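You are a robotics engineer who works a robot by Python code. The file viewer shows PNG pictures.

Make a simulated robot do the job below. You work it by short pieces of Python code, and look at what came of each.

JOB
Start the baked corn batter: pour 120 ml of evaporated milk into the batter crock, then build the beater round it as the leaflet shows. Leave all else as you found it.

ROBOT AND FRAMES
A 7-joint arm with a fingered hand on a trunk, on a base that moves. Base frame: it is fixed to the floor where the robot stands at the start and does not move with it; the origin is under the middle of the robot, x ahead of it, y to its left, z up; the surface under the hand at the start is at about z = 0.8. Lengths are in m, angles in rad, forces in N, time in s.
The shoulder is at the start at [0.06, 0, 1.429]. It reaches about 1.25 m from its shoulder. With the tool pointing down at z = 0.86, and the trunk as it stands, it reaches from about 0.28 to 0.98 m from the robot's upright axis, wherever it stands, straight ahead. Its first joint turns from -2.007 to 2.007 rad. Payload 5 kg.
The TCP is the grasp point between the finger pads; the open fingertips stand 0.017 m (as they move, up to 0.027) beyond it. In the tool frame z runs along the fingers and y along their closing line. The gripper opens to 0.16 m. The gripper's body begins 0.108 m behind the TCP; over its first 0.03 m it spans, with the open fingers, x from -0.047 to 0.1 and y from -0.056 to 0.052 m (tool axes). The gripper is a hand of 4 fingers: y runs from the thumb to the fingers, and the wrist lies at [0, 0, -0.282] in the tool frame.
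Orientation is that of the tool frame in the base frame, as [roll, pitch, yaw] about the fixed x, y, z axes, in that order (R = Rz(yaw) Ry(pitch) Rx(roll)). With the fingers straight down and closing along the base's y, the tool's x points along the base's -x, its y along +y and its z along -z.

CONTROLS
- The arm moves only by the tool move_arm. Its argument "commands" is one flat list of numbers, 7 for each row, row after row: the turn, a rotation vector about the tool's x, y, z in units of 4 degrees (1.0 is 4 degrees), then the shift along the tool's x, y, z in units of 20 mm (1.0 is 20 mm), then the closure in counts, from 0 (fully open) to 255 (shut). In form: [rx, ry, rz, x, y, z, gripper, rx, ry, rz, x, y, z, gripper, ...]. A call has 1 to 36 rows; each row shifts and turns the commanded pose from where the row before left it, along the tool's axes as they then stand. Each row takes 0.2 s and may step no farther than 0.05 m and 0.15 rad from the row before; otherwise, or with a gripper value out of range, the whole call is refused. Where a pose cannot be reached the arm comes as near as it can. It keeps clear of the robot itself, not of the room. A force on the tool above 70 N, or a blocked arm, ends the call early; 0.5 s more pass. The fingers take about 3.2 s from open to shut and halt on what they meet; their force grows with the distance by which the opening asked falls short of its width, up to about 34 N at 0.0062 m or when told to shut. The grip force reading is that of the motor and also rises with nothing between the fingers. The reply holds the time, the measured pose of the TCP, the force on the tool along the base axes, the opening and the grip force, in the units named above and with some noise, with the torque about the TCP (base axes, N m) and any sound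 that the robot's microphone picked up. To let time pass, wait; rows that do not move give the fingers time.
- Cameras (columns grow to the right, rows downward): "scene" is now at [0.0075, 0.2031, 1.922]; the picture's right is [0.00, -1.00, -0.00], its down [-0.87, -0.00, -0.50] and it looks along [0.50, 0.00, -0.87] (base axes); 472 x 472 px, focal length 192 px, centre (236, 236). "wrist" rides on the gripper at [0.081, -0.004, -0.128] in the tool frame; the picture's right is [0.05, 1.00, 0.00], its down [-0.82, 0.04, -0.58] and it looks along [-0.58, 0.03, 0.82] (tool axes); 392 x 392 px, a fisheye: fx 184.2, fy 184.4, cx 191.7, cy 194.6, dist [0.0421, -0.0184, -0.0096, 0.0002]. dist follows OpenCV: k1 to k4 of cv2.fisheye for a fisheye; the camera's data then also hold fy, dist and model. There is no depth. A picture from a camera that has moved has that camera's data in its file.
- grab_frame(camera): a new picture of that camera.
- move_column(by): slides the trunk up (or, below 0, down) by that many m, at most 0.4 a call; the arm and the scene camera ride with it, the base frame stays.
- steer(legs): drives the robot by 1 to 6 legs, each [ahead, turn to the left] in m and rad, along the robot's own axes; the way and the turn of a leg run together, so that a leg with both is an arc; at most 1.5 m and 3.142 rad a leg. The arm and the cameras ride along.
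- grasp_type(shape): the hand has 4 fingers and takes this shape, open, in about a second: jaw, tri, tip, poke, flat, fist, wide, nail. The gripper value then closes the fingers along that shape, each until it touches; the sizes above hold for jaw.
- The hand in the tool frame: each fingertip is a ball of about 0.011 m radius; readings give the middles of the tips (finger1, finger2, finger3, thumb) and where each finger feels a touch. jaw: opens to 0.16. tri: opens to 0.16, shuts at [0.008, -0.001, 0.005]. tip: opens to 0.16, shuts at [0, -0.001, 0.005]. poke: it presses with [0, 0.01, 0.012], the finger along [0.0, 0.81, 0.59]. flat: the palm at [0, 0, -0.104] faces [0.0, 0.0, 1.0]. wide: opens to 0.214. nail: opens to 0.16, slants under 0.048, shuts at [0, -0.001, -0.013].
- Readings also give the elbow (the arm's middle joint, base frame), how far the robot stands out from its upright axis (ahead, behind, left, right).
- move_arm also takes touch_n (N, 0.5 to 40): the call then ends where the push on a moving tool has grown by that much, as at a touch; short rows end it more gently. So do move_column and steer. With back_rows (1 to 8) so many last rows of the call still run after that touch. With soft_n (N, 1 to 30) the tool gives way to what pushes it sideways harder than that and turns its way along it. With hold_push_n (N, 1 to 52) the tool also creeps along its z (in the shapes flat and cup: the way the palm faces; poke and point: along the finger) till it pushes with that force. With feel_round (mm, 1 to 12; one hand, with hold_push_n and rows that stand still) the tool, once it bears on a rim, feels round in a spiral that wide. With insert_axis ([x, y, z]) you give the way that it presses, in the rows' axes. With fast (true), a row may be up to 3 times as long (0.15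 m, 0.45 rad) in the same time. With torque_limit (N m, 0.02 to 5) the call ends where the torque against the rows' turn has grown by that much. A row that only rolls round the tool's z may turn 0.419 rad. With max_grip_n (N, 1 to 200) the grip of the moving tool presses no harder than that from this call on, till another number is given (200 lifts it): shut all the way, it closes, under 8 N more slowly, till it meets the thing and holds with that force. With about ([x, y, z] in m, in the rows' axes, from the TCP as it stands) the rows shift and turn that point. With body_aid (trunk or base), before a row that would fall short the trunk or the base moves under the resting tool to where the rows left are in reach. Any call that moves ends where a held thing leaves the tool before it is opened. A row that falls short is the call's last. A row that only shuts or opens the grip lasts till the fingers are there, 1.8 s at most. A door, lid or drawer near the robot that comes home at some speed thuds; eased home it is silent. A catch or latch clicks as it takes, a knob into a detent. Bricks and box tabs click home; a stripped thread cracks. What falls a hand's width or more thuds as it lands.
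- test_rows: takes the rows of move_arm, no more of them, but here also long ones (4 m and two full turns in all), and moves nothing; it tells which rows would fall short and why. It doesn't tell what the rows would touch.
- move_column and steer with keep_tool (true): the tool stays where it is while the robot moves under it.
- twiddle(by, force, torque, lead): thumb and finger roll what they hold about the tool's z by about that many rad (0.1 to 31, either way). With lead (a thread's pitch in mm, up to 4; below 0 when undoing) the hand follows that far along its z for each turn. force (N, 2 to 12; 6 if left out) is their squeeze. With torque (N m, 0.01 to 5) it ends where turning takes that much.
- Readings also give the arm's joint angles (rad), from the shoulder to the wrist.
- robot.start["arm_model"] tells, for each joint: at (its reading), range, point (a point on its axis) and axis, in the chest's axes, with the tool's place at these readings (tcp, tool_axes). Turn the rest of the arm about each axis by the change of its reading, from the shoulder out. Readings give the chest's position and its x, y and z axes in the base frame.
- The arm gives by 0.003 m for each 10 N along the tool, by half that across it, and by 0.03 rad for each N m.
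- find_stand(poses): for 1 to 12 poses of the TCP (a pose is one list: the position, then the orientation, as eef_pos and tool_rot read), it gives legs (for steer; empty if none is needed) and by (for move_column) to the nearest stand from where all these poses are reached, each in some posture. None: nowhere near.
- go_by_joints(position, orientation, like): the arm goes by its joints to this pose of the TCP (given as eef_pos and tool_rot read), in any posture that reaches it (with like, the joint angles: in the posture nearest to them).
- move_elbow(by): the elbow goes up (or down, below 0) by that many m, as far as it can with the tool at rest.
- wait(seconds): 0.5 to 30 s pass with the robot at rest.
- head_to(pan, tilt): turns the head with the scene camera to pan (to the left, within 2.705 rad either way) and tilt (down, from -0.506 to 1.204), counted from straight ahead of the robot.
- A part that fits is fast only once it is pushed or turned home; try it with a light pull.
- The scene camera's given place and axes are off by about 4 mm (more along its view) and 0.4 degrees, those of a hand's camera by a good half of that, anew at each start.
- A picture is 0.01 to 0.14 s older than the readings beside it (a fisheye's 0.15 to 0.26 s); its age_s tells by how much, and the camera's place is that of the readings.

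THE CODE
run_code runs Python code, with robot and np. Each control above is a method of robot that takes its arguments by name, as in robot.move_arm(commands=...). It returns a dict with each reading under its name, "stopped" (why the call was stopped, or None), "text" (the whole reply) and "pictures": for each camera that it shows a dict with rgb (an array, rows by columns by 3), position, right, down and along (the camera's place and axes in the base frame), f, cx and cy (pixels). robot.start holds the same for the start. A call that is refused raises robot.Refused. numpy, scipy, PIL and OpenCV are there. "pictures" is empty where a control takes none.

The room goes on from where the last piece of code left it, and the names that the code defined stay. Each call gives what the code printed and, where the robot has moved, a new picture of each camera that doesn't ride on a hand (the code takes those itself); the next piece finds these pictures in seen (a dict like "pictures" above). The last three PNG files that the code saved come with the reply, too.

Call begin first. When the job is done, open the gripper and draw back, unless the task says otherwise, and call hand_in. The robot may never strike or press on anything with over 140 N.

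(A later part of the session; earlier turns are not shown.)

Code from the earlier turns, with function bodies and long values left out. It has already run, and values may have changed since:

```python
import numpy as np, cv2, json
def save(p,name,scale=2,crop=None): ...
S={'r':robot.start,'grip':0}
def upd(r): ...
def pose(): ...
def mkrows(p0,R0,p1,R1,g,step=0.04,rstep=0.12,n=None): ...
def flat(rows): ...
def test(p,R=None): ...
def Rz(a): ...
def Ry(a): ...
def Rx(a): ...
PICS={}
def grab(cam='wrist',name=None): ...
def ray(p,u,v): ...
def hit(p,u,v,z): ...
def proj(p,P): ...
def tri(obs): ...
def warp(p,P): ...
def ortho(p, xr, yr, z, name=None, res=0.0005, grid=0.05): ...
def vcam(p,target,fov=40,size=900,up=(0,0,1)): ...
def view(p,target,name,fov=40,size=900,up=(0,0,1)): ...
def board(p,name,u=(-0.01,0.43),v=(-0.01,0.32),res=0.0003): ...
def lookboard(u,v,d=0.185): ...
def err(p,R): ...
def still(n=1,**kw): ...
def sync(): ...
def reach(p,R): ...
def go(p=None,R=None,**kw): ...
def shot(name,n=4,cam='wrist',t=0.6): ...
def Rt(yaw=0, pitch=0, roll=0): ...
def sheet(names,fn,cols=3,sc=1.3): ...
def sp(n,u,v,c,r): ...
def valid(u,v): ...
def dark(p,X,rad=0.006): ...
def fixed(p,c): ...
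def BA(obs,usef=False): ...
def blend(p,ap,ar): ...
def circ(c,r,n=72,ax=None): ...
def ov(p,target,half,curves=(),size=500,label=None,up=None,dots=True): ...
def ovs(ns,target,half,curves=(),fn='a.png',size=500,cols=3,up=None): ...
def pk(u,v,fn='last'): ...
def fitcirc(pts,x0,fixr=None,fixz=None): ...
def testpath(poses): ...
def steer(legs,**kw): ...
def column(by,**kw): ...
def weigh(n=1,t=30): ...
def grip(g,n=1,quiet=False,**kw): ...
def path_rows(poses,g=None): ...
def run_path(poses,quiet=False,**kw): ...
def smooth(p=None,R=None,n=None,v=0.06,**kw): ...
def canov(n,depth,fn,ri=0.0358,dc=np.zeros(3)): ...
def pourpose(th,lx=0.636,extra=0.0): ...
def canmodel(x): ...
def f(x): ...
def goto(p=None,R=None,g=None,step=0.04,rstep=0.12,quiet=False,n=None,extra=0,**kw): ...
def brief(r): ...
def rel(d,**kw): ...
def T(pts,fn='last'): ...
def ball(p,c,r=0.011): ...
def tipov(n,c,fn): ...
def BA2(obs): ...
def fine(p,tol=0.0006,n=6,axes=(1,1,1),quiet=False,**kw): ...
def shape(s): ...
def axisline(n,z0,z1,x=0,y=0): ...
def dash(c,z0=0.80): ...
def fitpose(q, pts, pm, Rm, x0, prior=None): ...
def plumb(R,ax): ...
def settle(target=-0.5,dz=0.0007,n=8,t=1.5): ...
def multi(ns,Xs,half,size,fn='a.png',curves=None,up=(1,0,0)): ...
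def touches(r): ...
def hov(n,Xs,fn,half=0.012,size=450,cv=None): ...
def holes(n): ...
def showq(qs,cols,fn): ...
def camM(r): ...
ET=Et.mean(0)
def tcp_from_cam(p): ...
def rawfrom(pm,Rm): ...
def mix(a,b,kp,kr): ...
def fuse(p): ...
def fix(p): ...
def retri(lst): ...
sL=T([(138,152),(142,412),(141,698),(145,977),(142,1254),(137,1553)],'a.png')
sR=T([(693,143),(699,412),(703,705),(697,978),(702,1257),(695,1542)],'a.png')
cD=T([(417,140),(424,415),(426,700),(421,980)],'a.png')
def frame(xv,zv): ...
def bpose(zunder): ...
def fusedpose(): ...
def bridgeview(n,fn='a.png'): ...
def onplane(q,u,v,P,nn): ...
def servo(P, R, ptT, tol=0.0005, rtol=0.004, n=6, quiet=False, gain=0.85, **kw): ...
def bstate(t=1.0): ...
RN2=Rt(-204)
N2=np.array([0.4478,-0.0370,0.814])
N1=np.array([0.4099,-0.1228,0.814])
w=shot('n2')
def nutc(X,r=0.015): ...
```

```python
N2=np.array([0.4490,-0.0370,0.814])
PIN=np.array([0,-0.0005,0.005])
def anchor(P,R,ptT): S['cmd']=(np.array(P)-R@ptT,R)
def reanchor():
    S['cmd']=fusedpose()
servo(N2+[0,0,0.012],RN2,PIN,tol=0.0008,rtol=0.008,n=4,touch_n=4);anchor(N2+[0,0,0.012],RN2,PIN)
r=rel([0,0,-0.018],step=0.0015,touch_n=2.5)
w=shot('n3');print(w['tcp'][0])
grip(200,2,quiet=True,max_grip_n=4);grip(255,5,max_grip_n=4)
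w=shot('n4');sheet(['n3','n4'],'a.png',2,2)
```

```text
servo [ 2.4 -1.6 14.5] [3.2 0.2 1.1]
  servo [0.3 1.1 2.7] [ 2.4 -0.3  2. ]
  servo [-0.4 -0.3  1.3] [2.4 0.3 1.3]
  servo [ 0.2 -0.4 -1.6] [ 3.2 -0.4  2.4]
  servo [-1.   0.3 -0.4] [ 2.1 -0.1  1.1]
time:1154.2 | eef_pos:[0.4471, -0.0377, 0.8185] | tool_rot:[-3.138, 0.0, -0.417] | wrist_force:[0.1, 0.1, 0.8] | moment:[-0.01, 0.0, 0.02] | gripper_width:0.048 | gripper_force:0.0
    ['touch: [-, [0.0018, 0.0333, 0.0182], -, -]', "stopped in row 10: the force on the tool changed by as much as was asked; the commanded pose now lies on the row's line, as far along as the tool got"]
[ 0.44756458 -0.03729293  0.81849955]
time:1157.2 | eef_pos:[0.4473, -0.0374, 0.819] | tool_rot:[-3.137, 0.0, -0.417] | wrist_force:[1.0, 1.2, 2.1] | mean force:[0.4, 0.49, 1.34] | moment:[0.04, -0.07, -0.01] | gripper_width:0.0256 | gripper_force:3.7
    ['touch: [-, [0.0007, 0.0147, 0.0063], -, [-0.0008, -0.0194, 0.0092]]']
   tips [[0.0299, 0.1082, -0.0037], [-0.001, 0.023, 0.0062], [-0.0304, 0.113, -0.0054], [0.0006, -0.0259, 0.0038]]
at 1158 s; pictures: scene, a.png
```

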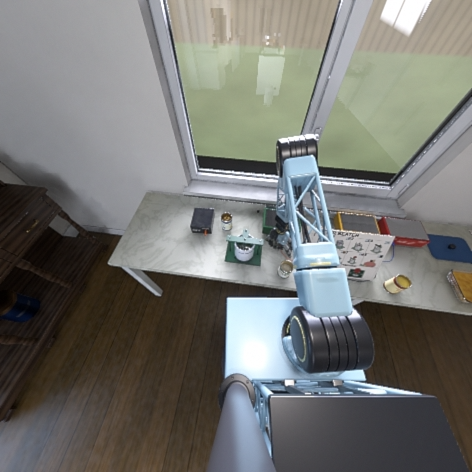

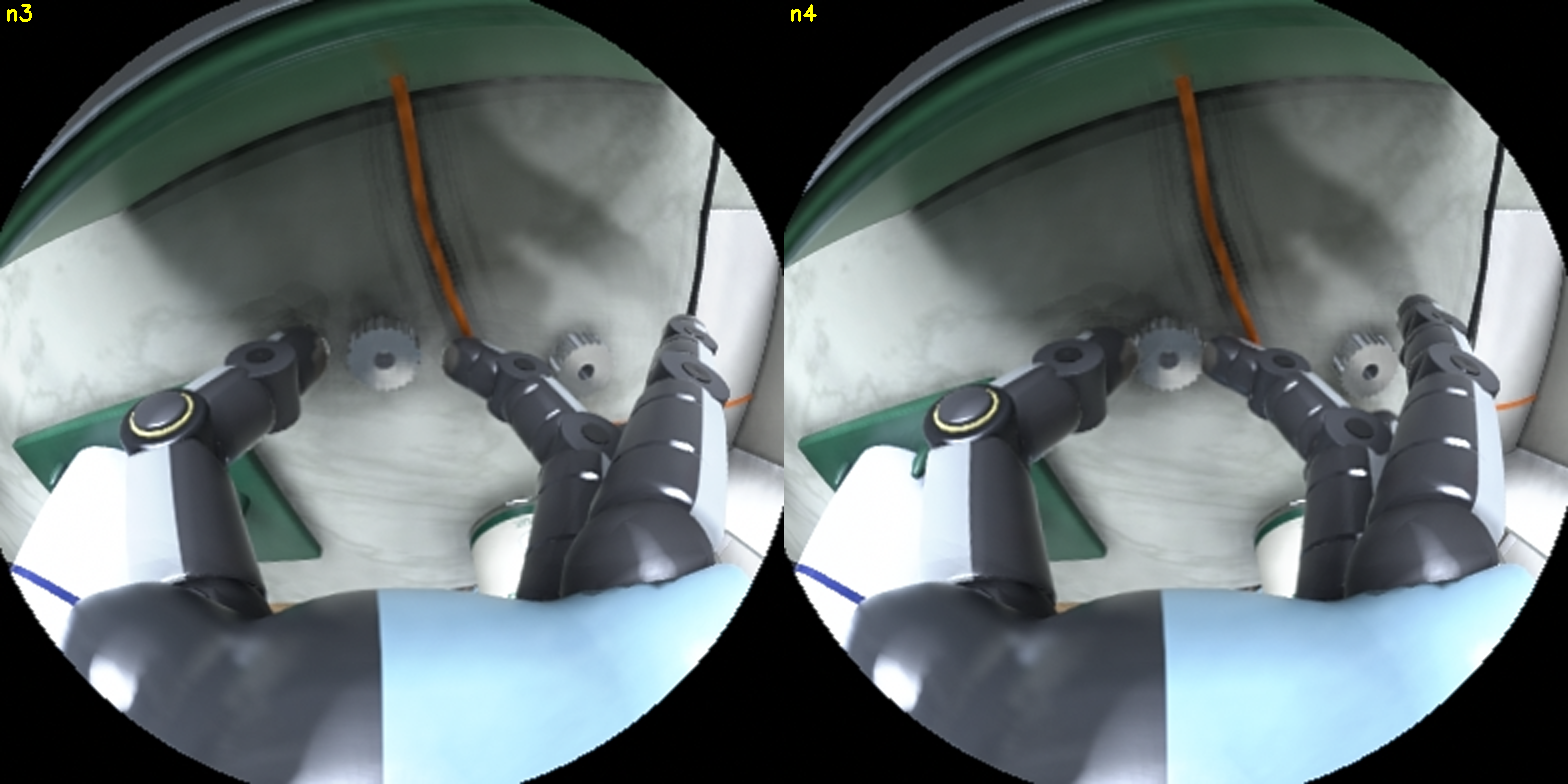

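```python
for i in range(3):
    r=rel([0,0,0.003],quiet=True);r=upd(robot.wait(seconds=0.6))
    print(r['eef_pos'],r['mean force'],r['gripper_width'],r['gripper_force'],touches(r))
smooth(S['cmd'][0]+[0,0,0.02],n=8,quiet=True)
grip(255,3,max_grip_n=7);weigh(1,5)
w=shot('n5')
def inhand(n,ptT,axT,curvesT,half=0.022,size=600):
    p=PICS[n];pm,Rm=p['tcp'];return ov(p,pm+Rm@ptT,half,[pm+c@Rm.T for c in curvesT],size,n,up=Rm[:,0])
def nutT(c,ax,r=0.015,h=0.014,rh=0.004):
    ax=np.array(ax,float);ax/=np.linalg.norm(ax);return [circ(c,r,48,ax),circ(c+ax*h,r,48,ax),circ(c,rh,24,ax),circ(c+ax*h,rh,24,ax)]
c0=np.array([0,-0.0005,0.005])
showq([inhand(n,c0,[0,0,1],nutT(c0,[0,0,1]),0.025,700) for n in('n4','n5')],2,'a.png')
```

```text
[0.4487, -0.0359, 0.8211] [0.23, 0.73, -0.67] 0.025 3.7 ['touch: [-, [0.0001, 0.0153, 0.0063], -, [-0.0019, -0.0147, 0.005]]']
[0.449, -0.0372, 0.8247] [-0.14, -0.13, -0.96] 0.025 2.9 ['touch: [-, [0.0001, 0.0154, 0.0062], -, [-0.0024, -0.0151, 0.0047]]']
[0.4486, -0.0367, 0.8292] [0.14, -0.17, -0.42] 0.025 3.0 ['touch: [-, [-0.0001, 0.0152, 0.0068], -, [-0.0026, -0.0153, 0.0052]]']
time:1163.8 | eef_pos:[0.4483, -0.0376, 0.847] | tool_rot:[-3.138, 0.0, -0.417] | wrist_force:[0.0, 0.3, -0.7] | mean force:[-0.07, -0.33, -0.7] | moment:[0.0, 0.0, 0.02] | gripper_width:0.025 | gripper_force:2.9
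    ['touch: [-, [0.0002, 0.015, 0.0061], -, [-0.0016, -0.0158, 0.0047]]']
   tips [[0.0299, 0.1095, -0.0025], [-0.0005, 0.0241, 0.0065], [-0.03, 0.1096, -0.0028], [0.0006, -0.0259, 0.0038]]
mean force [[0.04, 0.16, -0.55]]
at 1169 s; pictures: scene, a.png
```

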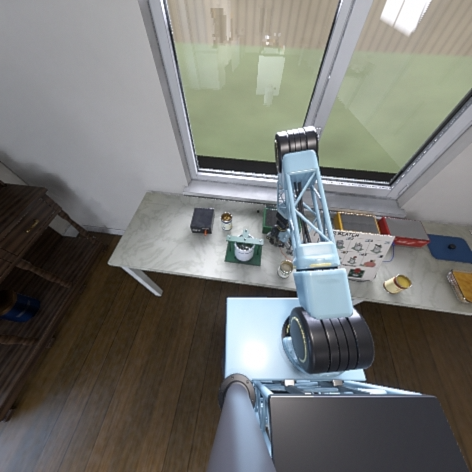

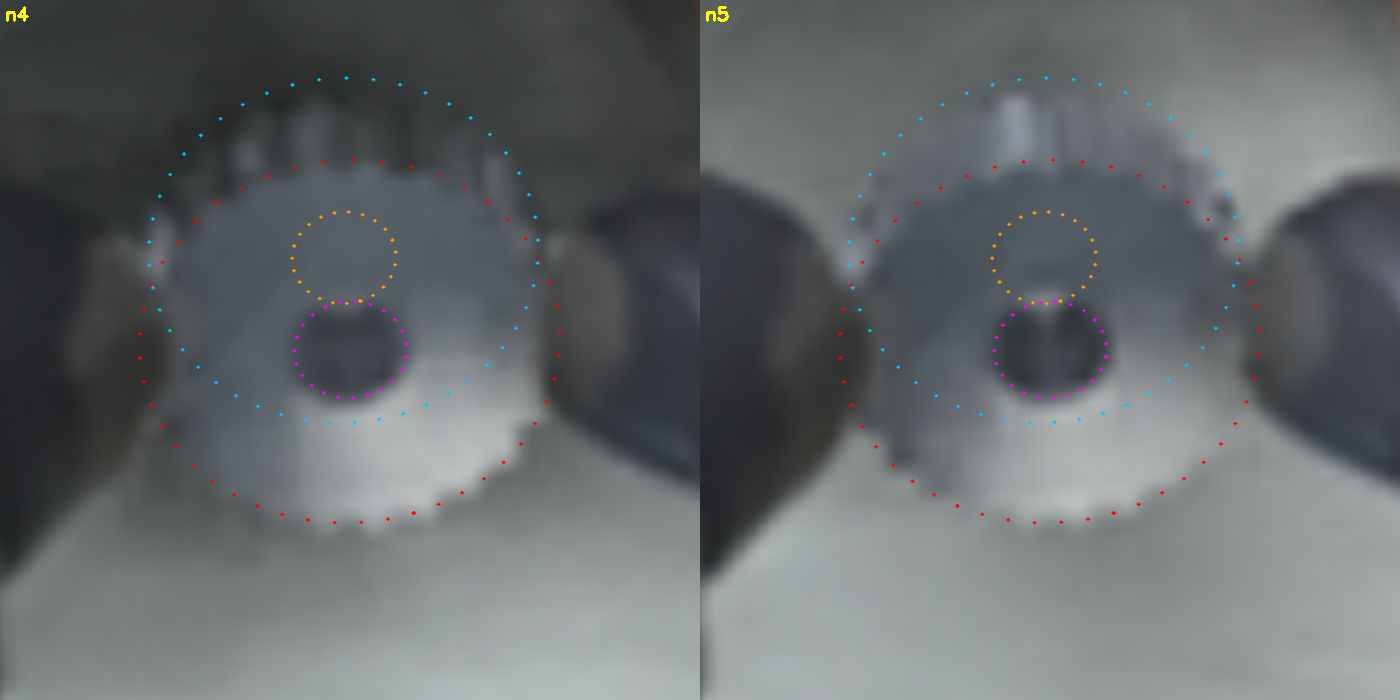

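```python
NUT_T=np.array([-0.0015,-0.0005,0.019])  # middle of the nut's underside in the tool frame
RS=Rt(-96.5)
smooth([0.45,-0.025,1.03],quiet=True,v=0.05)
smooth([0.40,0.07,1.04],Rt(-170),quiet=True,v=0.05)
smooth([sR[0],sR[1],1.03],quiet=True);shot('n6')
smooth([sR[0],sR[1],1.03],RS,quiet=True);shot('n7')
smooth([sR[0],sR[1],1.012],quiet=True);shot('n8');brief(S['r'])
def studc(X): return [circ(X,0.003,24),circ(X-[0,0,0.001],0.004,24),circ([X[0],X[1],0.9655],0.004,24)]
qs=[ov(PICS[n],sR,0.015,studc(sR),450,n,up=(1,0,0)) for n in('n6','n7','n8','v1','v2')]
c1=NUT_T-[0,0,0.012]
qs.append(inhand('n8',c1,0,nutT(c1,[0,0,1],h=0.012),0.025,450));showq(qs,3,'a.png')
```

```text
time:1186.9 | eef_pos:[0.3903, 0.0822, 1.0116] | tool_rot:[3.138, 0.0, 1.453] | wrist_force:[0.1, -0.1, -0.4] | mean force:[0.2, -0.14, -0.65] | moment:[0.01, -0.02, 0.02] | gripper_width:0.025 | gripper_force:7.0
    ['touch: [-, [-0.0001, 0.0139, 0.0061], -, [-0.0023, -0.0164, 0.005]]']
at 1187 s; pictures: scene, a.png
```

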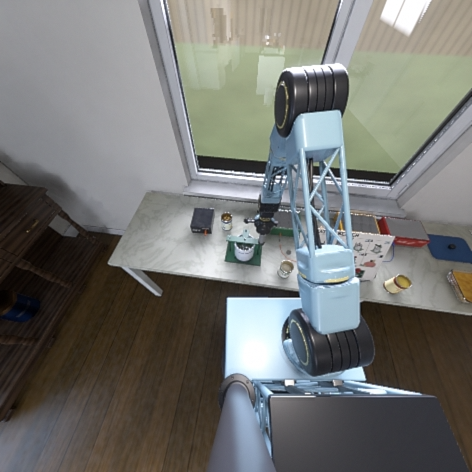

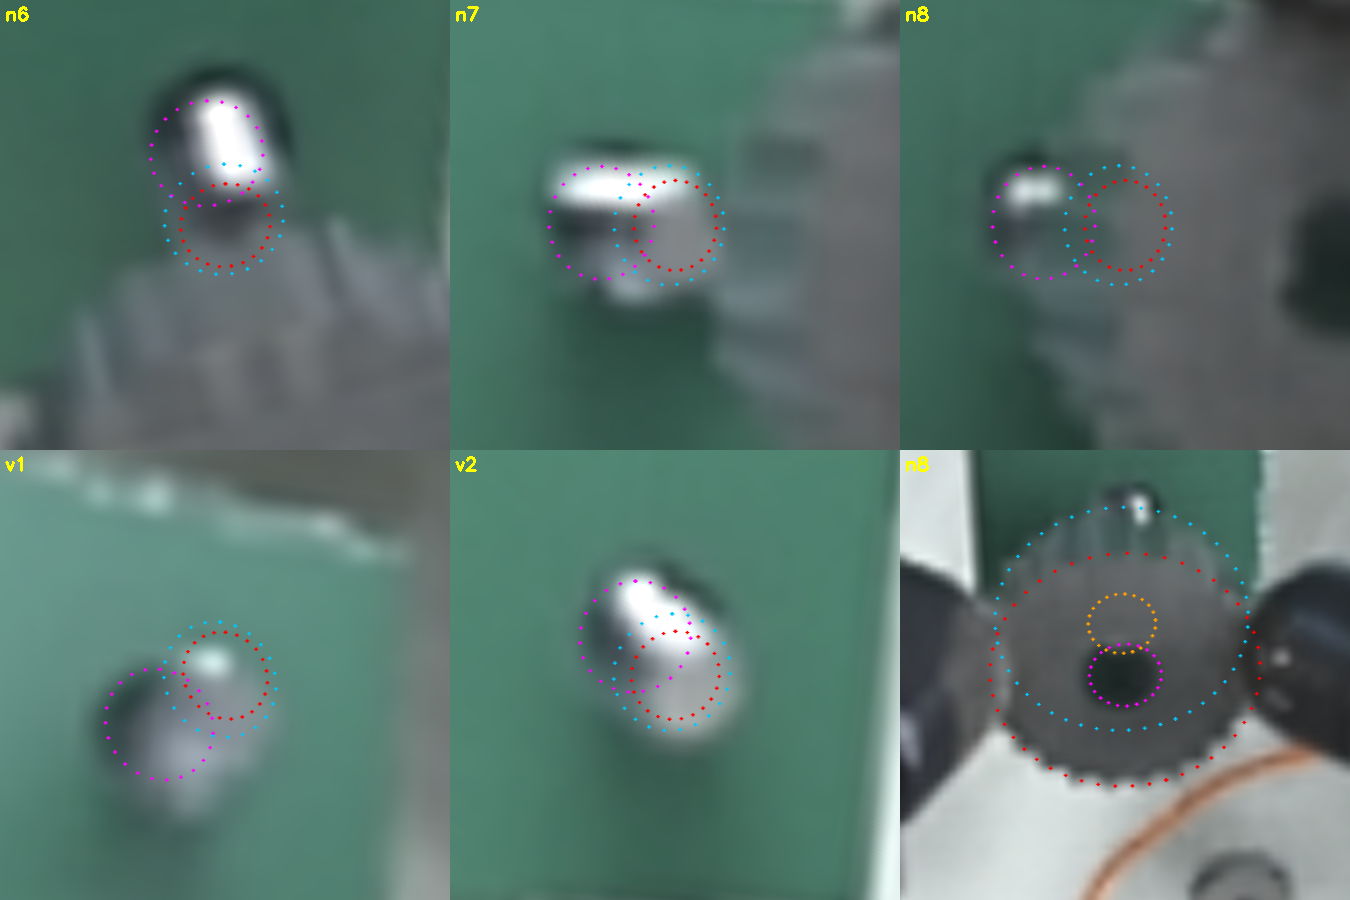

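```python
NUT_T=np.array([-0.0015,-0.001,0.019]);SR=np.array([0.3905,0.0814,0.9785])
servo(SR+[0,0,0.003],RS,NUT_T,tol=0.0005,rtol=0.007,n=6,touch_n=3)
def nstate(tgt,ptT,t=1.0):
    r=upd(robot.wait(seconds=t));p=grab();p['raw']={k:p[k] for k in('position','right','down','along')}
    pm,Rm=mix(tcp_from_cam(p),pose(),0.72,0.55);e=pm+Rm@ptT-tgt
    print((e*1000).round(1),r['mean force'],r['moment'],r['gripper_width'],r['gripper_force'],touches(r))
    return r,e
r,e=nstate(SR,NUT_T)
for i in range(10):
    rel(np.r_[-e[:2]*0.5,-0.0008],quiet=True);r,e=nstate(SR,NUT_T)
    if r['mean force'][2]>0.4 or e[2]<-0.005:break
w=shot('n9');c1=NUT_T-[0,0,0.012]
showq([inhand('n9',c1,0,nutT(c1,[0,0,1],h=0.012),0.03,800)],1,'a.png')
```

```text
servo [-1.5 -1.  11.2] [-1.6 -2.7 -4.1]
  servo [ 0.2 -0.2  1.4] [-0.9 -4.5 -4.1]
  servo [-0.5 -0.4  0.6] [-1.4 -3.9 -3.9]
  servo [ 0.6 -0.  -0.8] [-0.9 -5.  -4.5]
  servo [-0.7 -0.8  1.5] [-1.8  3.7  5.2]
  servo [-0.4 -0.2 -0.1] [-1.6  4.7 -3.6]
[-0.4 -0.2  2.9] [-0.2, 0.05, -0.84] [0.01, 0.0, 0.02] 0.025 6.9 ['touch: [-, [0.0, 0.014, 0.0058], -, [-0.002, -0.0159, 0.0051]]']
[0.6 1.5 1.6] [-0.3, 0.03, -0.56] [0.0, 0.0, -0.01] 0.025 6.3 ['touch: [-, [0.0004, 0.0137, 0.0058], -, [-0.0016, -0.0167, 0.0046]]']
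[-1.   0.3  1.3] [0.05, -0.1, -0.27] [-0.01, -0.03, -0.02] 0.025 7.1 ['touch: [-, [-0.0005, 0.0132, 0.0058], -, [-0.0021, -0.017, 0.0048]]']
[ 0.7 -0.8  0.1] [-0.02, 0.04, -0.47] [-0.03, 0.03, 0.01] 0.025 7.1 ['touch: [-, [0.0, 0.0138, 0.0057], -, [-0.0021, -0.016, 0.0053]]']
[ 0.6 -0.5 -0.3] [-0.45, -0.28, -0.23] [0.02, -0.04, -0.02] 0.0261 6.6 ['touch: [-, [-0.0002, 0.0147, 0.0057], -, [-0.0016, -0.0146, 0.0041]]']
[-0.2 -0.  -0.8] [-0.61, -0.07, 0.59] [0.02, 0.04, -0.02] 0.0263 6.8 ['touch: [-, [-0.0004, 0.0149, 0.006], -, [-0.0029, -0.0144, 0.0035]]']
at 1202 s; pictures: scene, a.png
```

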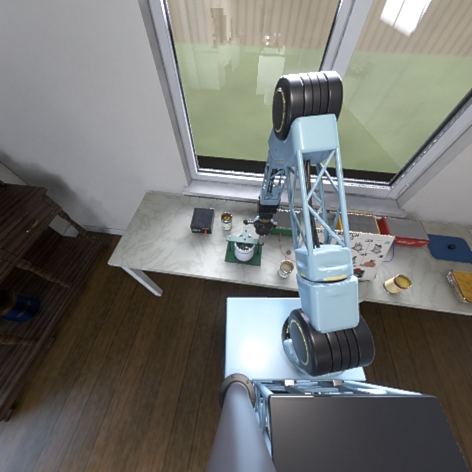

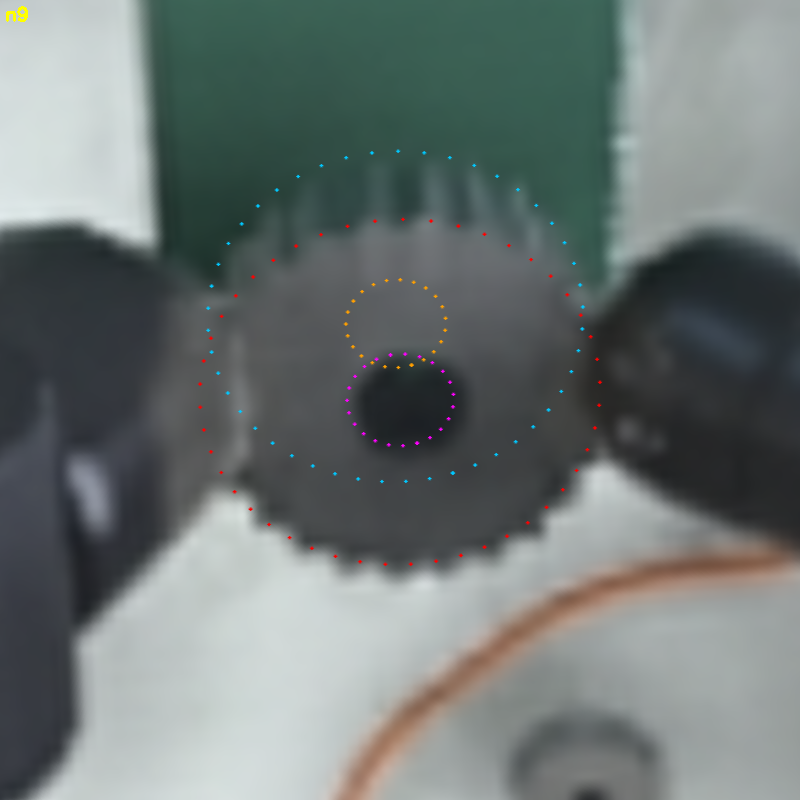

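```python
NUT_T=np.array([-0.0015,-0.0003,0.018])
def turn(ang,ptT,rstep=0.15,dz=0.0,**kw):
    n=int(np.ceil(abs(ang)/rstep));rows=[[0,0,ang/n/np.radians(4),0,0,dz/n/0.02,S['grip']]]*n
    r=upd(robot.move_arm(commands=flat(rows),about=[float(x) for x in ptT],**kw));brief(r);sync();return r
print(robot.test_rows(commands=flat([[0,0,0.15/np.radians(4),0,0,0,255]]*22))['text'])
r=turn(3.14,NUT_T,hold_push_n=2)
r,e=nstate(SR,NUT_T,2)
w=shot('n10');c1=NUT_T-[0,0,0.012]
showq([inhand('n10',c1,0,nutT(c1,[0,0,1],h=0.012),0.03,800)],1,'a.png')
```

```text
every row is in reach
fingertips at the last pose, as now bent (base frame): [[0.293, 0.08, 0.992], [0.37, 0.09, 0.991], [0.308, 0.138, 0.993], [0.416, 0.077, 0.992]]
time:1207.1 | eef_pos:[0.3905, 0.0798, 0.9894] | tool_rot:[3.139, 0.001, -1.69] | wrist_force:[-1.2, -2.1, 0.6] | moment:[-0.02, -0.03, 0.0] | gripper_width:0.0238 | gripper_force:7.0
    ['touch: [-, [0.0005, 0.0149, 0.0059], -, [-0.0005, -0.0141, 0.0045]]']
[ 0.9  0.1 -7.2] [-1.83, -2.43, 1.34] [-0.01, 0.0, 0.04] 0.0238 7.0 ['touch: [-, [0.0009, 0.0147, 0.0062], -, [-0.0006, -0.0144, 0.005]]']
at 1210 s; pictures: scene, a.png
```

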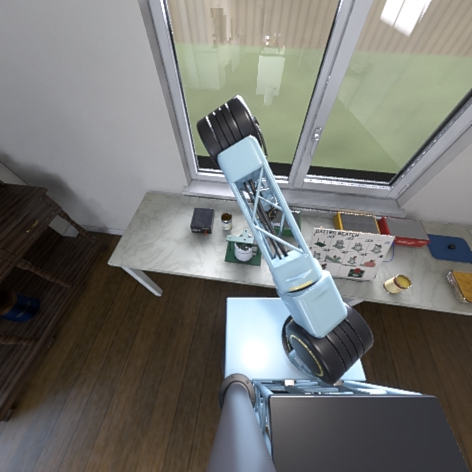

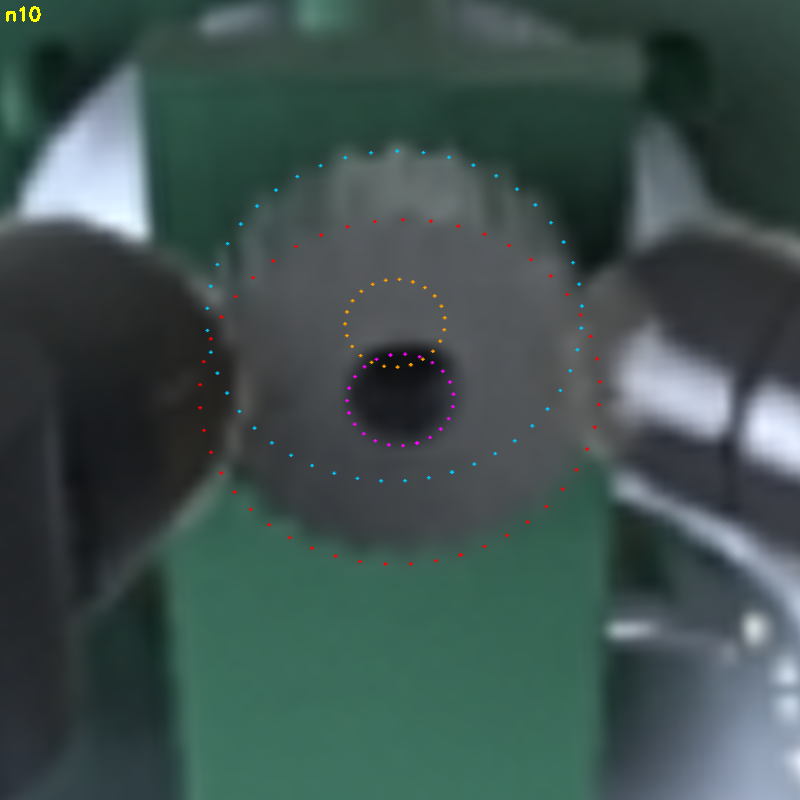

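```python
def relieve(tgt,ptT,n=4,k=0.00035,th=0.7,fz=None):
    r,e=nstate(tgt,ptT)
    for i in range(n):
        F=np.array(r['mean force'])
        d=np.r_[np.clip(F[:2]*k,-0.001,0.001),0 if fz is None else np.clip((F[2]-fz)*k,-0.001,0.001)]
        if np.abs(F[:2]).max()<th and (fz is None or abs(F[2]-fz)<th):break
        rel(d,quiet=True);r,e=nstate(tgt,ptT)
    return r,e
relieve(SR,NUT_T)
print('pull')
for i in range(3):
    rel([0,0,0.0007],quiet=True);r,e=nstate(SR,NUT_T)
    if r['mean force'][2]<-2:break
```

```text
[ 0.9  0.1 -7.2] [-1.79, -2.13, 1.13] [-0.05, -0.02, 0.01] 0.0238 7.2 ['touch: [-, [0.0006, 0.0151, 0.006], -, [-0.0002, -0.014, 0.0046]]']
[ 0.7 -0.2 -7.4] [0.6, -1.67, 2.2] [-0.01, -0.01, 0.03] 0.0239 6.6 ['touch: [-, [0.0009, 0.0154, 0.0066], -, [-0.0001, -0.0146, 0.0049]]']
[ 0.8 -0.5 -7.5] [-0.2, 0.07, 3.26] [0.03, -0.03, -0.01] 0.0239 7.4 ['touch: [-, [0.0013, 0.0153, 0.0065], -, [-0.0014, -0.0156, 0.0045]]']
pull
[ 0.6 -0.7 -7. ] [-0.42, 1.19, 0.87] [0.03, -0.03, 0.0] 0.0237 7.1 ['touch: [-, [0.0012, 0.0155, 0.0057], -, [-0.0016, -0.0148, 0.0052]]']
[ 0.1 -1.2 -7.6] [-0.92, 1.77, -1.69] [-0.01, -0.01, 0.06] 0.0237 6.8 ['touch: [-, [0.0, 0.0148, 0.0056], -, [-0.0011, -0.0152, 0.0054]]']
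[-0.1 -1.1 -7.6] [-0.95, 2.24, -2.29] [0.01, -0.02, 0.01] 0.0236 7.0 ['touch: [-, [-0.0002, 0.0143, 0.0062], -, [-0.001, -0.0139, 0.0058]]']
at 1218 s; pictures: scene
```

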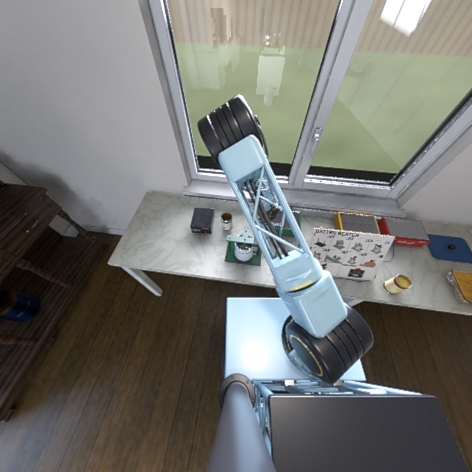

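```python
relieve(SR,NUT_T,fz=0)
grip(200,2,quiet=True);grip(190,1,quiet=True)
w=shot('n11')
RS2=Rt(-276.5)
servo(np.r_[SR[:2]+[0.0004,-0.0003],0.9820],RS2,PIN,tol=0.0006,rtol=0.008,n=5,touch_n=4)
w=shot('n12')
r=upd(robot.twiddle(by=12.5,force=7,torque=0.1,lead=1.25));print(r['text']);sync()
w=shot('n13')
def nutw(z): return nutT(np.r_[SR[:2],z],[0,0,-1],h=0.012)
showq([ov(PICS[n],np.r_[SR[:2],0.98],0.03,nutw(z),500,n,up=(0,-1,0)) for n,z in(('n11',0.983),('n12',0.983),('n13',0.9805))],3,'a.png')
```

```text
[-0.1 -1.1 -7.6] [-1.26, 2.26, -1.75] [0.0, -0.03, 0.04] 0.0236 7.1 ['touch: [-, [-0.0003, 0.0145, 0.0061], -, [-0.0009, -0.0145, 0.0061]]']
[-0.  -1.1 -7.8] [-0.54, 0.38, -0.15] [-0.03, -0.01, 0.04] 0.0236 7.3 ['touch: [-, [0.0013, 0.0157, 0.0056], -, [-0.001, -0.0148, 0.0059]]']
  servo [-0.1 -2.2  1.7] [-0.   4.   0.9]
  servo [0.4 1.1 1.6] [0.6 3.2 0.5]
  servo [-0.3  1.  -0.4] [-0.3  4.   0.6]
  servo [-1.  -0.   0.6] [0.  3.4 0.6]
  servo [ 0.2  0.1 -0.7] [ 0.2  3.8 -0.3]
  servo [ 0.7 -1.   1. ] [-0.2  4.  -0.3]
time: 1265.6
eef_pos: [0.3885, 0.0801, 0.9852]
tool_rot: [-3.131, 0.013, 0.8]
wrist_force: [0.2, -0.2, -0.4]
mean force: [0.11, 0.04, 0.0]
moment: [-0.02, 0.02, 0.03]
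gripper_width: 0.0339
gripper_force: 0.0
shape: tip
fingertips: [[0.0306, 0.1232, -0.0135], [-0.0002, 0.0272, 0.0065], [-0.0305, 0.1242, -0.0148], [-0.0001, -0.0304, 0.0037]]
joint angles: [-0.218, 0.88, -0.11, 2.091, 0.426, 0.209, 0.524]
elbow: [0.2678, 0.096, 1.7109]
trunk travel left (down, up): [-0.782, 0.208]
robot x, y, heading: [-0.1978, 0.0016, 0.029]
stands out: [0.711, 0.31, 0.35, 0.35]
chest position: [-0.195, 0.0017, 1.4269]
chest axes: [[0.9997, 0.024, -0.0001], [-0.024, 0.9997, -0.0001], [0.0001, 0.0001, 1.0]]
head pan, tilt: [0.002, 1.0]
fingers rolled: 2.374
strokes: 4
stopped: the twist at the wrist rose to the torque asked for
at 1266 s; pictures: scene, a.png
```

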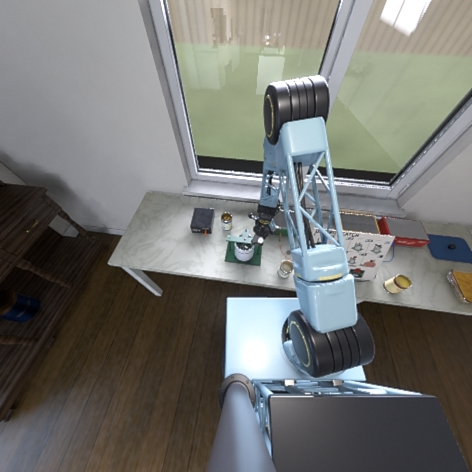

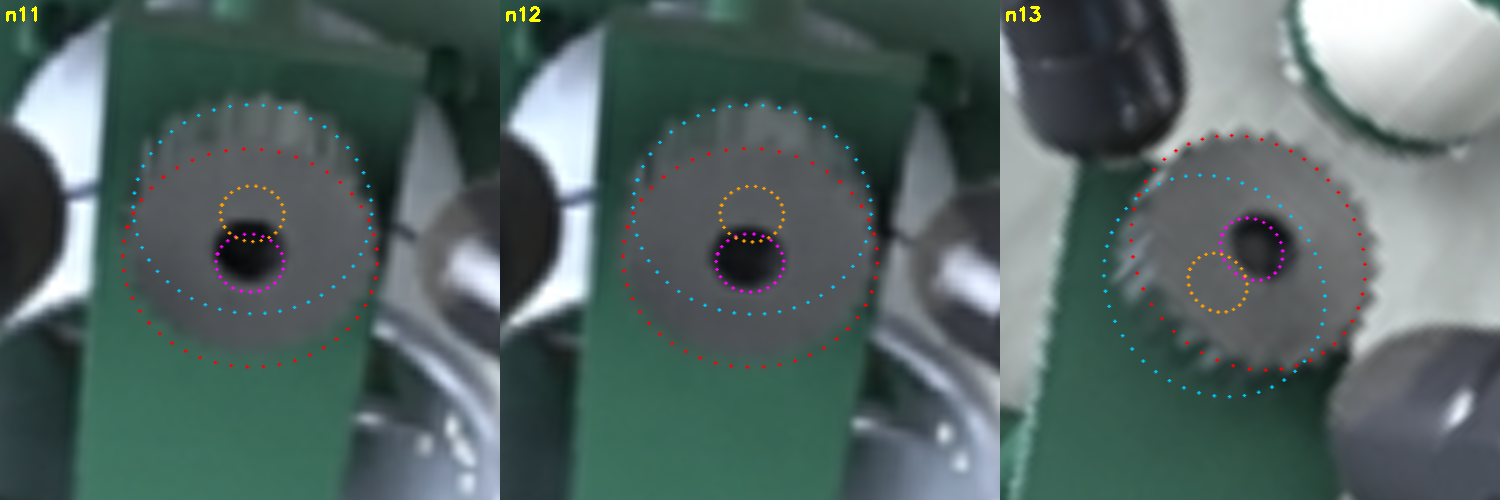

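```python
save(PICS['n13'],'a.png',2.5)
reanchor()
AX=np.r_[SR[:2]+[0.0003,-0.0003]]
grip(188,1,quiet=True)
go(np.r_[AX,0.9865],Rt(-100),quiet=True,touch_n=5)
servo(np.r_[AX,0.9810],Rt(-100),PIN,tol=0.0007,rtol=0.008,n=4,touch_n=4)
grip(255,5,max_grip_n=8)
def mz(n=4):
    v=[upd(robot.wait(seconds=0.5)) for i in range(n)];return np.mean([r['moment'] for r in v],0).round(3),np.mean([r['mean force'] for r in v],0).round(2)
print(mz())
for i in range(3):
    r=turn(0.5,PIN,rstep=0.1);print(mz(3))
w=shot('n14');save(w,'b.png',2.5)
```

```text
servo [-0.  -0.5 -0.2] [-2.9  5.4 -1.7]
time:1272.3 | eef_pos:[0.3908, 0.0807, 0.9861] | tool_rot:[-3.137, 0.004, 1.393] | wrist_force:[-0.8, -2.4, -0.1] | mean force:[-0.65, -0.22, 0.04] | moment:[0.02, -0.01, 0.02] | gripper_width:0.0231 | gripper_force:7.4
    ['touch: [-, [0.0001, 0.0123, 0.007], -, [0.0003, -0.0164, 0.0039]]']
   tips [[0.0301, 0.0946, 0.0048], [0.0001, 0.0212, 0.0066], [-0.0297, 0.0988, 0.0034], [-0.0002, -0.0265, 0.0041]]
(array([ 0.01, -0.01,  0.01]), array([-0.93, -2.43,  0.34]))
time:1275.8 | eef_pos:[0.3911, 0.0807, 0.9863] | tool_rot:[-3.138, -0.003, 0.898] | wrist_force:[-0.8, -2.5, -0.8] | moment:[-0.02, -0.01, 0.04] | gripper_width:0.0224 | gripper_force:7.6
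    ['touch: [-, [-0.0002, 0.0138, 0.0073], -, [0.0004, -0.0148, 0.0036]]']
(array([-0.043, -0.007,  0.03 ]), array([-1.74, -2.84, -0.3 ]))
time:1278.7 | eef_pos:[0.3838, 0.0764, 0.9867] | tool_rot:[-3.129, 0.017, 0.54] | wrist_force:[-3.1, -7.2, -0.1] | moment:[-0.04, 0.1, 0.04] | gripper_width:0.0225 | gripper_force:7.8
    ['touch: [-, [0.0037, 0.015, 0.0063], -, [0.0067, -0.0252, 0.0185]]', 'stopped in row 5: the held thing left the tool; the commanded pose is now the measured one']
(array([-0.003,  0.097,  0.087]), array([-3.8 , -6.41,  0.58]))
time:1281.3 | eef_pos:[0.3786, 0.0754, 0.9853] | tool_rot:[-3.123, 0.028, 0.366] | wrist_force:[-5.9, -4.0, 0.8] | moment:[0.02, 0.14, 0.04] | gripper_width:0.0179 | gripper_force:8.1
    ['touch: [-, [0.0064, 0.0107, 0.0052], -, [0.0076, -0.0199, 0.0171]]', 'stopped in row 4: the held thing left the tool; the commanded pose is now the measured one']
(array([0.013, 0.1  , 0.037]), array([-6.88, -4.28,  0.61]))
at 1284 s; pictures: scene, a.png, b.png
```

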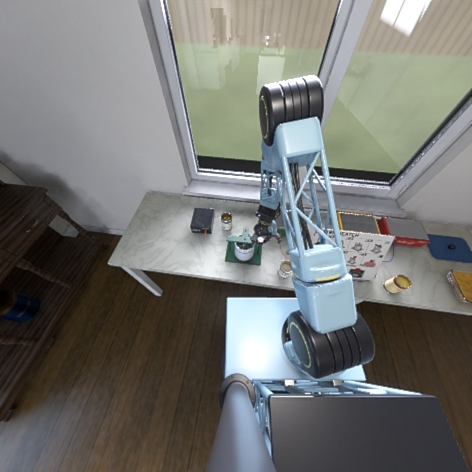

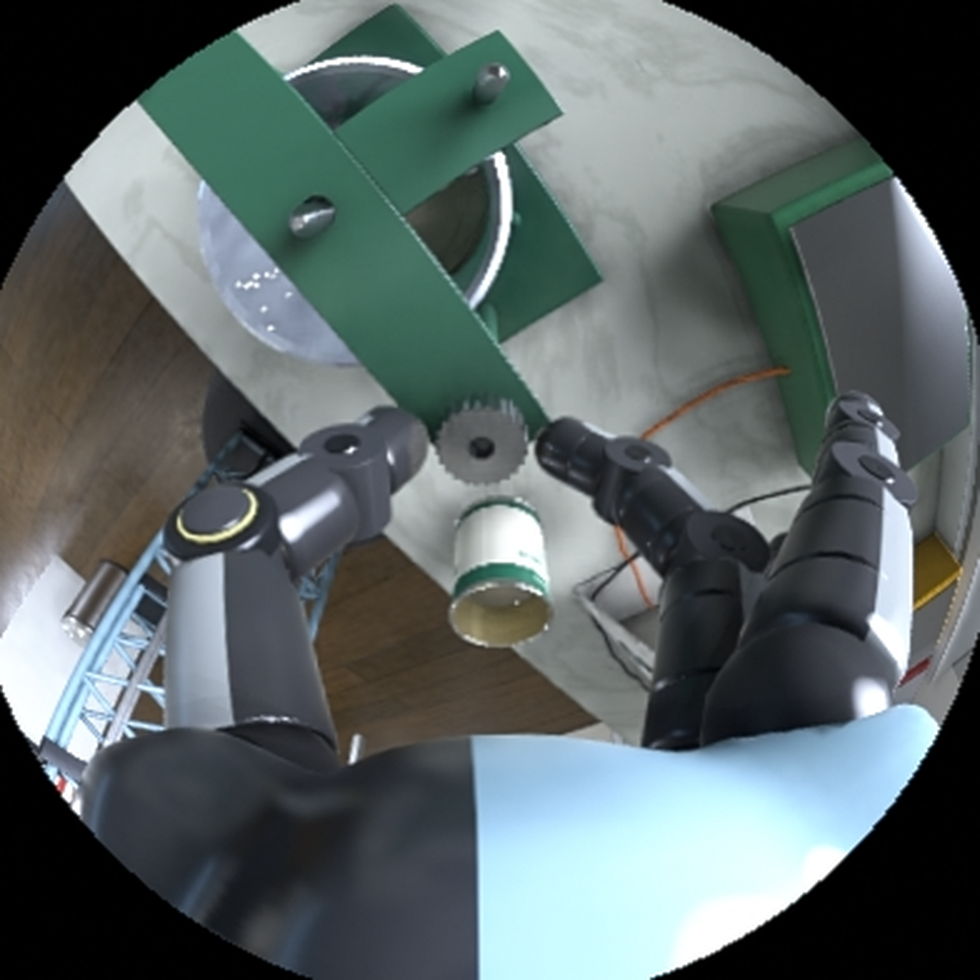

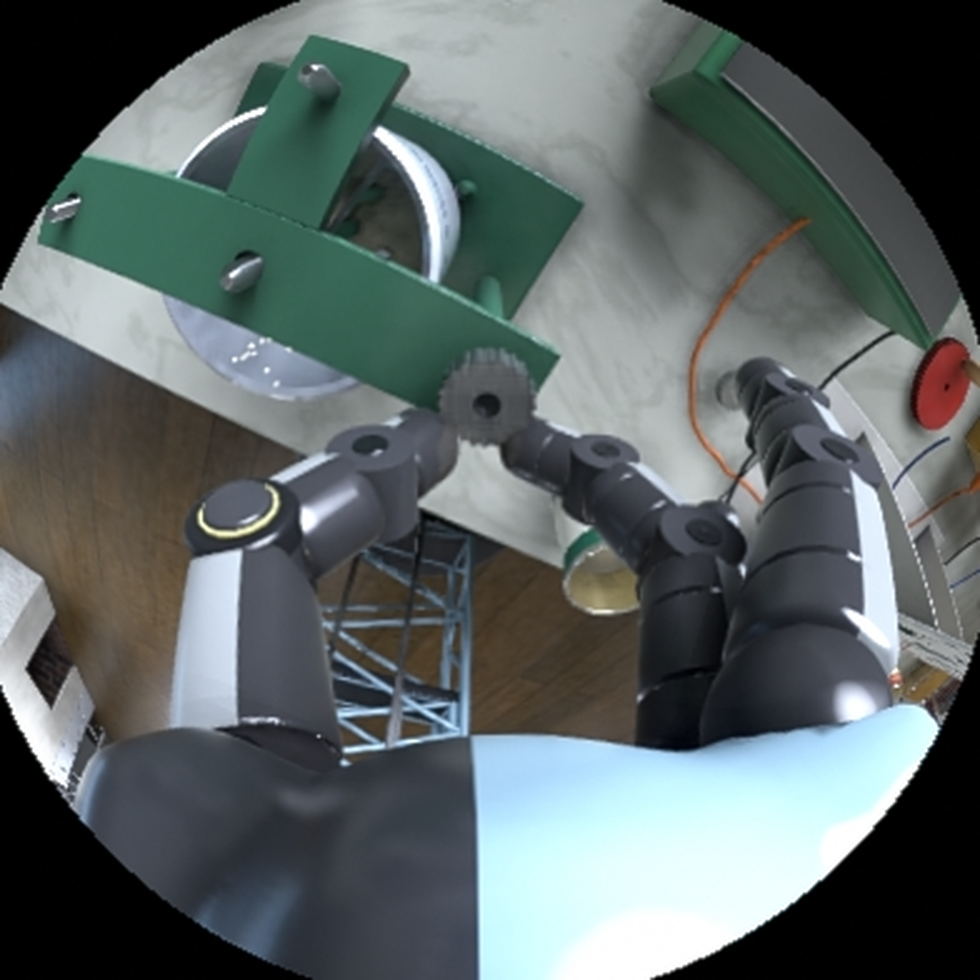

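```python
grip(205,2,quiet=True);reanchor()
rel([0,0,0.004],quiet=True);grip(185,1,quiet=True);rel([0,0,0.03],step=0.01)
go([0.395,0.10,1.04],Rt(-186.5),quiet=True);shot('n15')
go([0.395,0.10,1.04],Rt(-96.5),quiet=True);shot('n16')
go([0.36,0.10,1.03],Rt(-60,25),quiet=True);shot('n17')
qs=[]
for n in('n15','n16','n17'):
    qs.append(ov(PICS[n],np.r_[SR[:2],0.976],0.03,nutw(0.982),500,n,up=(1,0,0) if n!='n17' else (0,0,1)))
for n in('n15','n16','n17'):
    qs.append(ov(PICS[n],sL,0.02,studc(sL),500,n,up=(1,0,0)))
showq(qs,3,'a.png')
```

```text
time:1289.8 | eef_pos:[0.3792, 0.0767, 1.0167] | tool_rot:[-3.126, 0.024, 0.367] | wrist_force:[0.7, -0.4, 0.2] | moment:[0.03, 0.0, -0.02] | gripper_width:0.0432 | gripper_force:0.0
at 1298 s; pictures: scene, a.png
```

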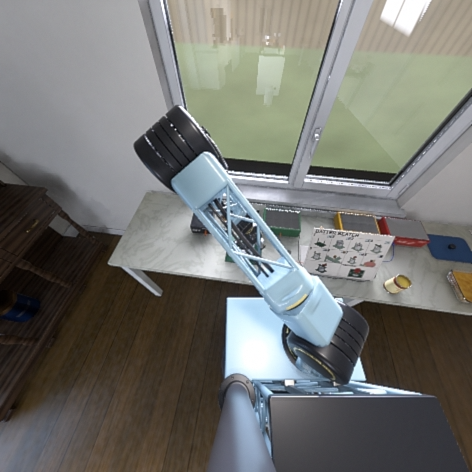

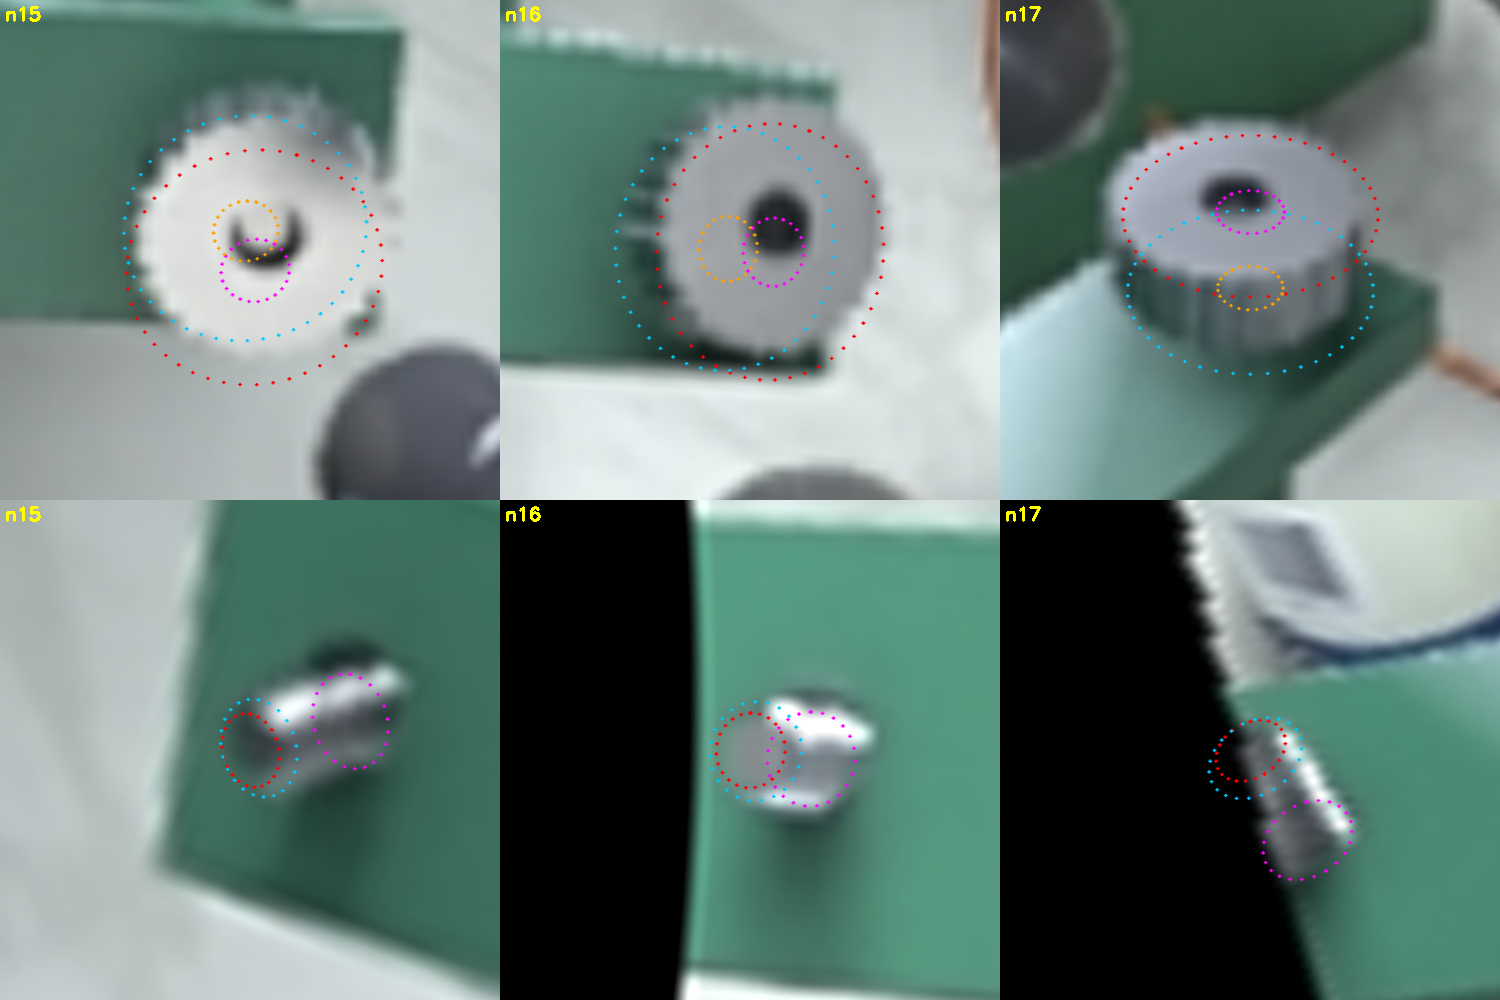

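```python
NR=T([(267,235),(779,222),(1235,196)],'a.png');SL=T([(258,748),(755,750)],'a.png')
go([0.42,0.03,1.08],Rt(-40),quiet=True);print(S['r']['joint angles'],S['r']['elbow'])
shape('nail')
for g,f in((185,5),(205,5),(255,5),(255,12)):
    r=grip(g,5,quiet=True,max_grip_n=f);print(g,r['gripper_width'],r['gripper_force'],r['fingertips'],touches(r))
    if g<255: shot(f'nail{g}')
grip(188,3,quiet=True)
p=PICS['nail205'];pm,Rm=p['tcp']
showq([inhand(n,np.array([0,0,-0.01]),0,[circ(t,0.011,40,ax=np.array(t)-ET) for t in (PICS[n]['tips'][1],PICS[n]['tips'][3])],0.055,750) for n in('nail185','nail205')],2,'a.png')
```

```text
[0.3942 0.0798 0.9811] [2.7 3.2 3.2]
[0.411  0.2594 0.9775] [0.3 0.3]
[0.0, 0.707, 0.026, 2.086, -0.052, 0.346, -0.785] [0.2215, 0.0154, 1.777]
185 0.0425 0.1 [[0.0305, 0.1218, -0.0121], [-0.0002, 0.0328, -0.0122], [-0.0301, 0.1228, -0.0144], [-0.0003, -0.0346, -0.0132]] []
205 0.0316 0.0 [[0.0302, 0.1249, -0.0143], [0.0003, 0.0254, -0.0108], [-0.0296, 0.1215, -0.0124], [0.0004, -0.0293, -0.014]] []
255 0.0 4.9 [[0.0287, 0.1065, -0.0016], [0.0003, 0.007, -0.012], [-0.031, 0.1114, -0.005], [0.0002, -0.0112, -0.0146]] []
255 0.0 11.8 [[0.0297, 0.0948, 0.0046], [-0.0002, 0.0064, -0.0121], [-0.0304, 0.1022, 0.002], [0.0001, -0.0109, -0.0136]] []
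at 1313 s; pictures: scene, a.png
```

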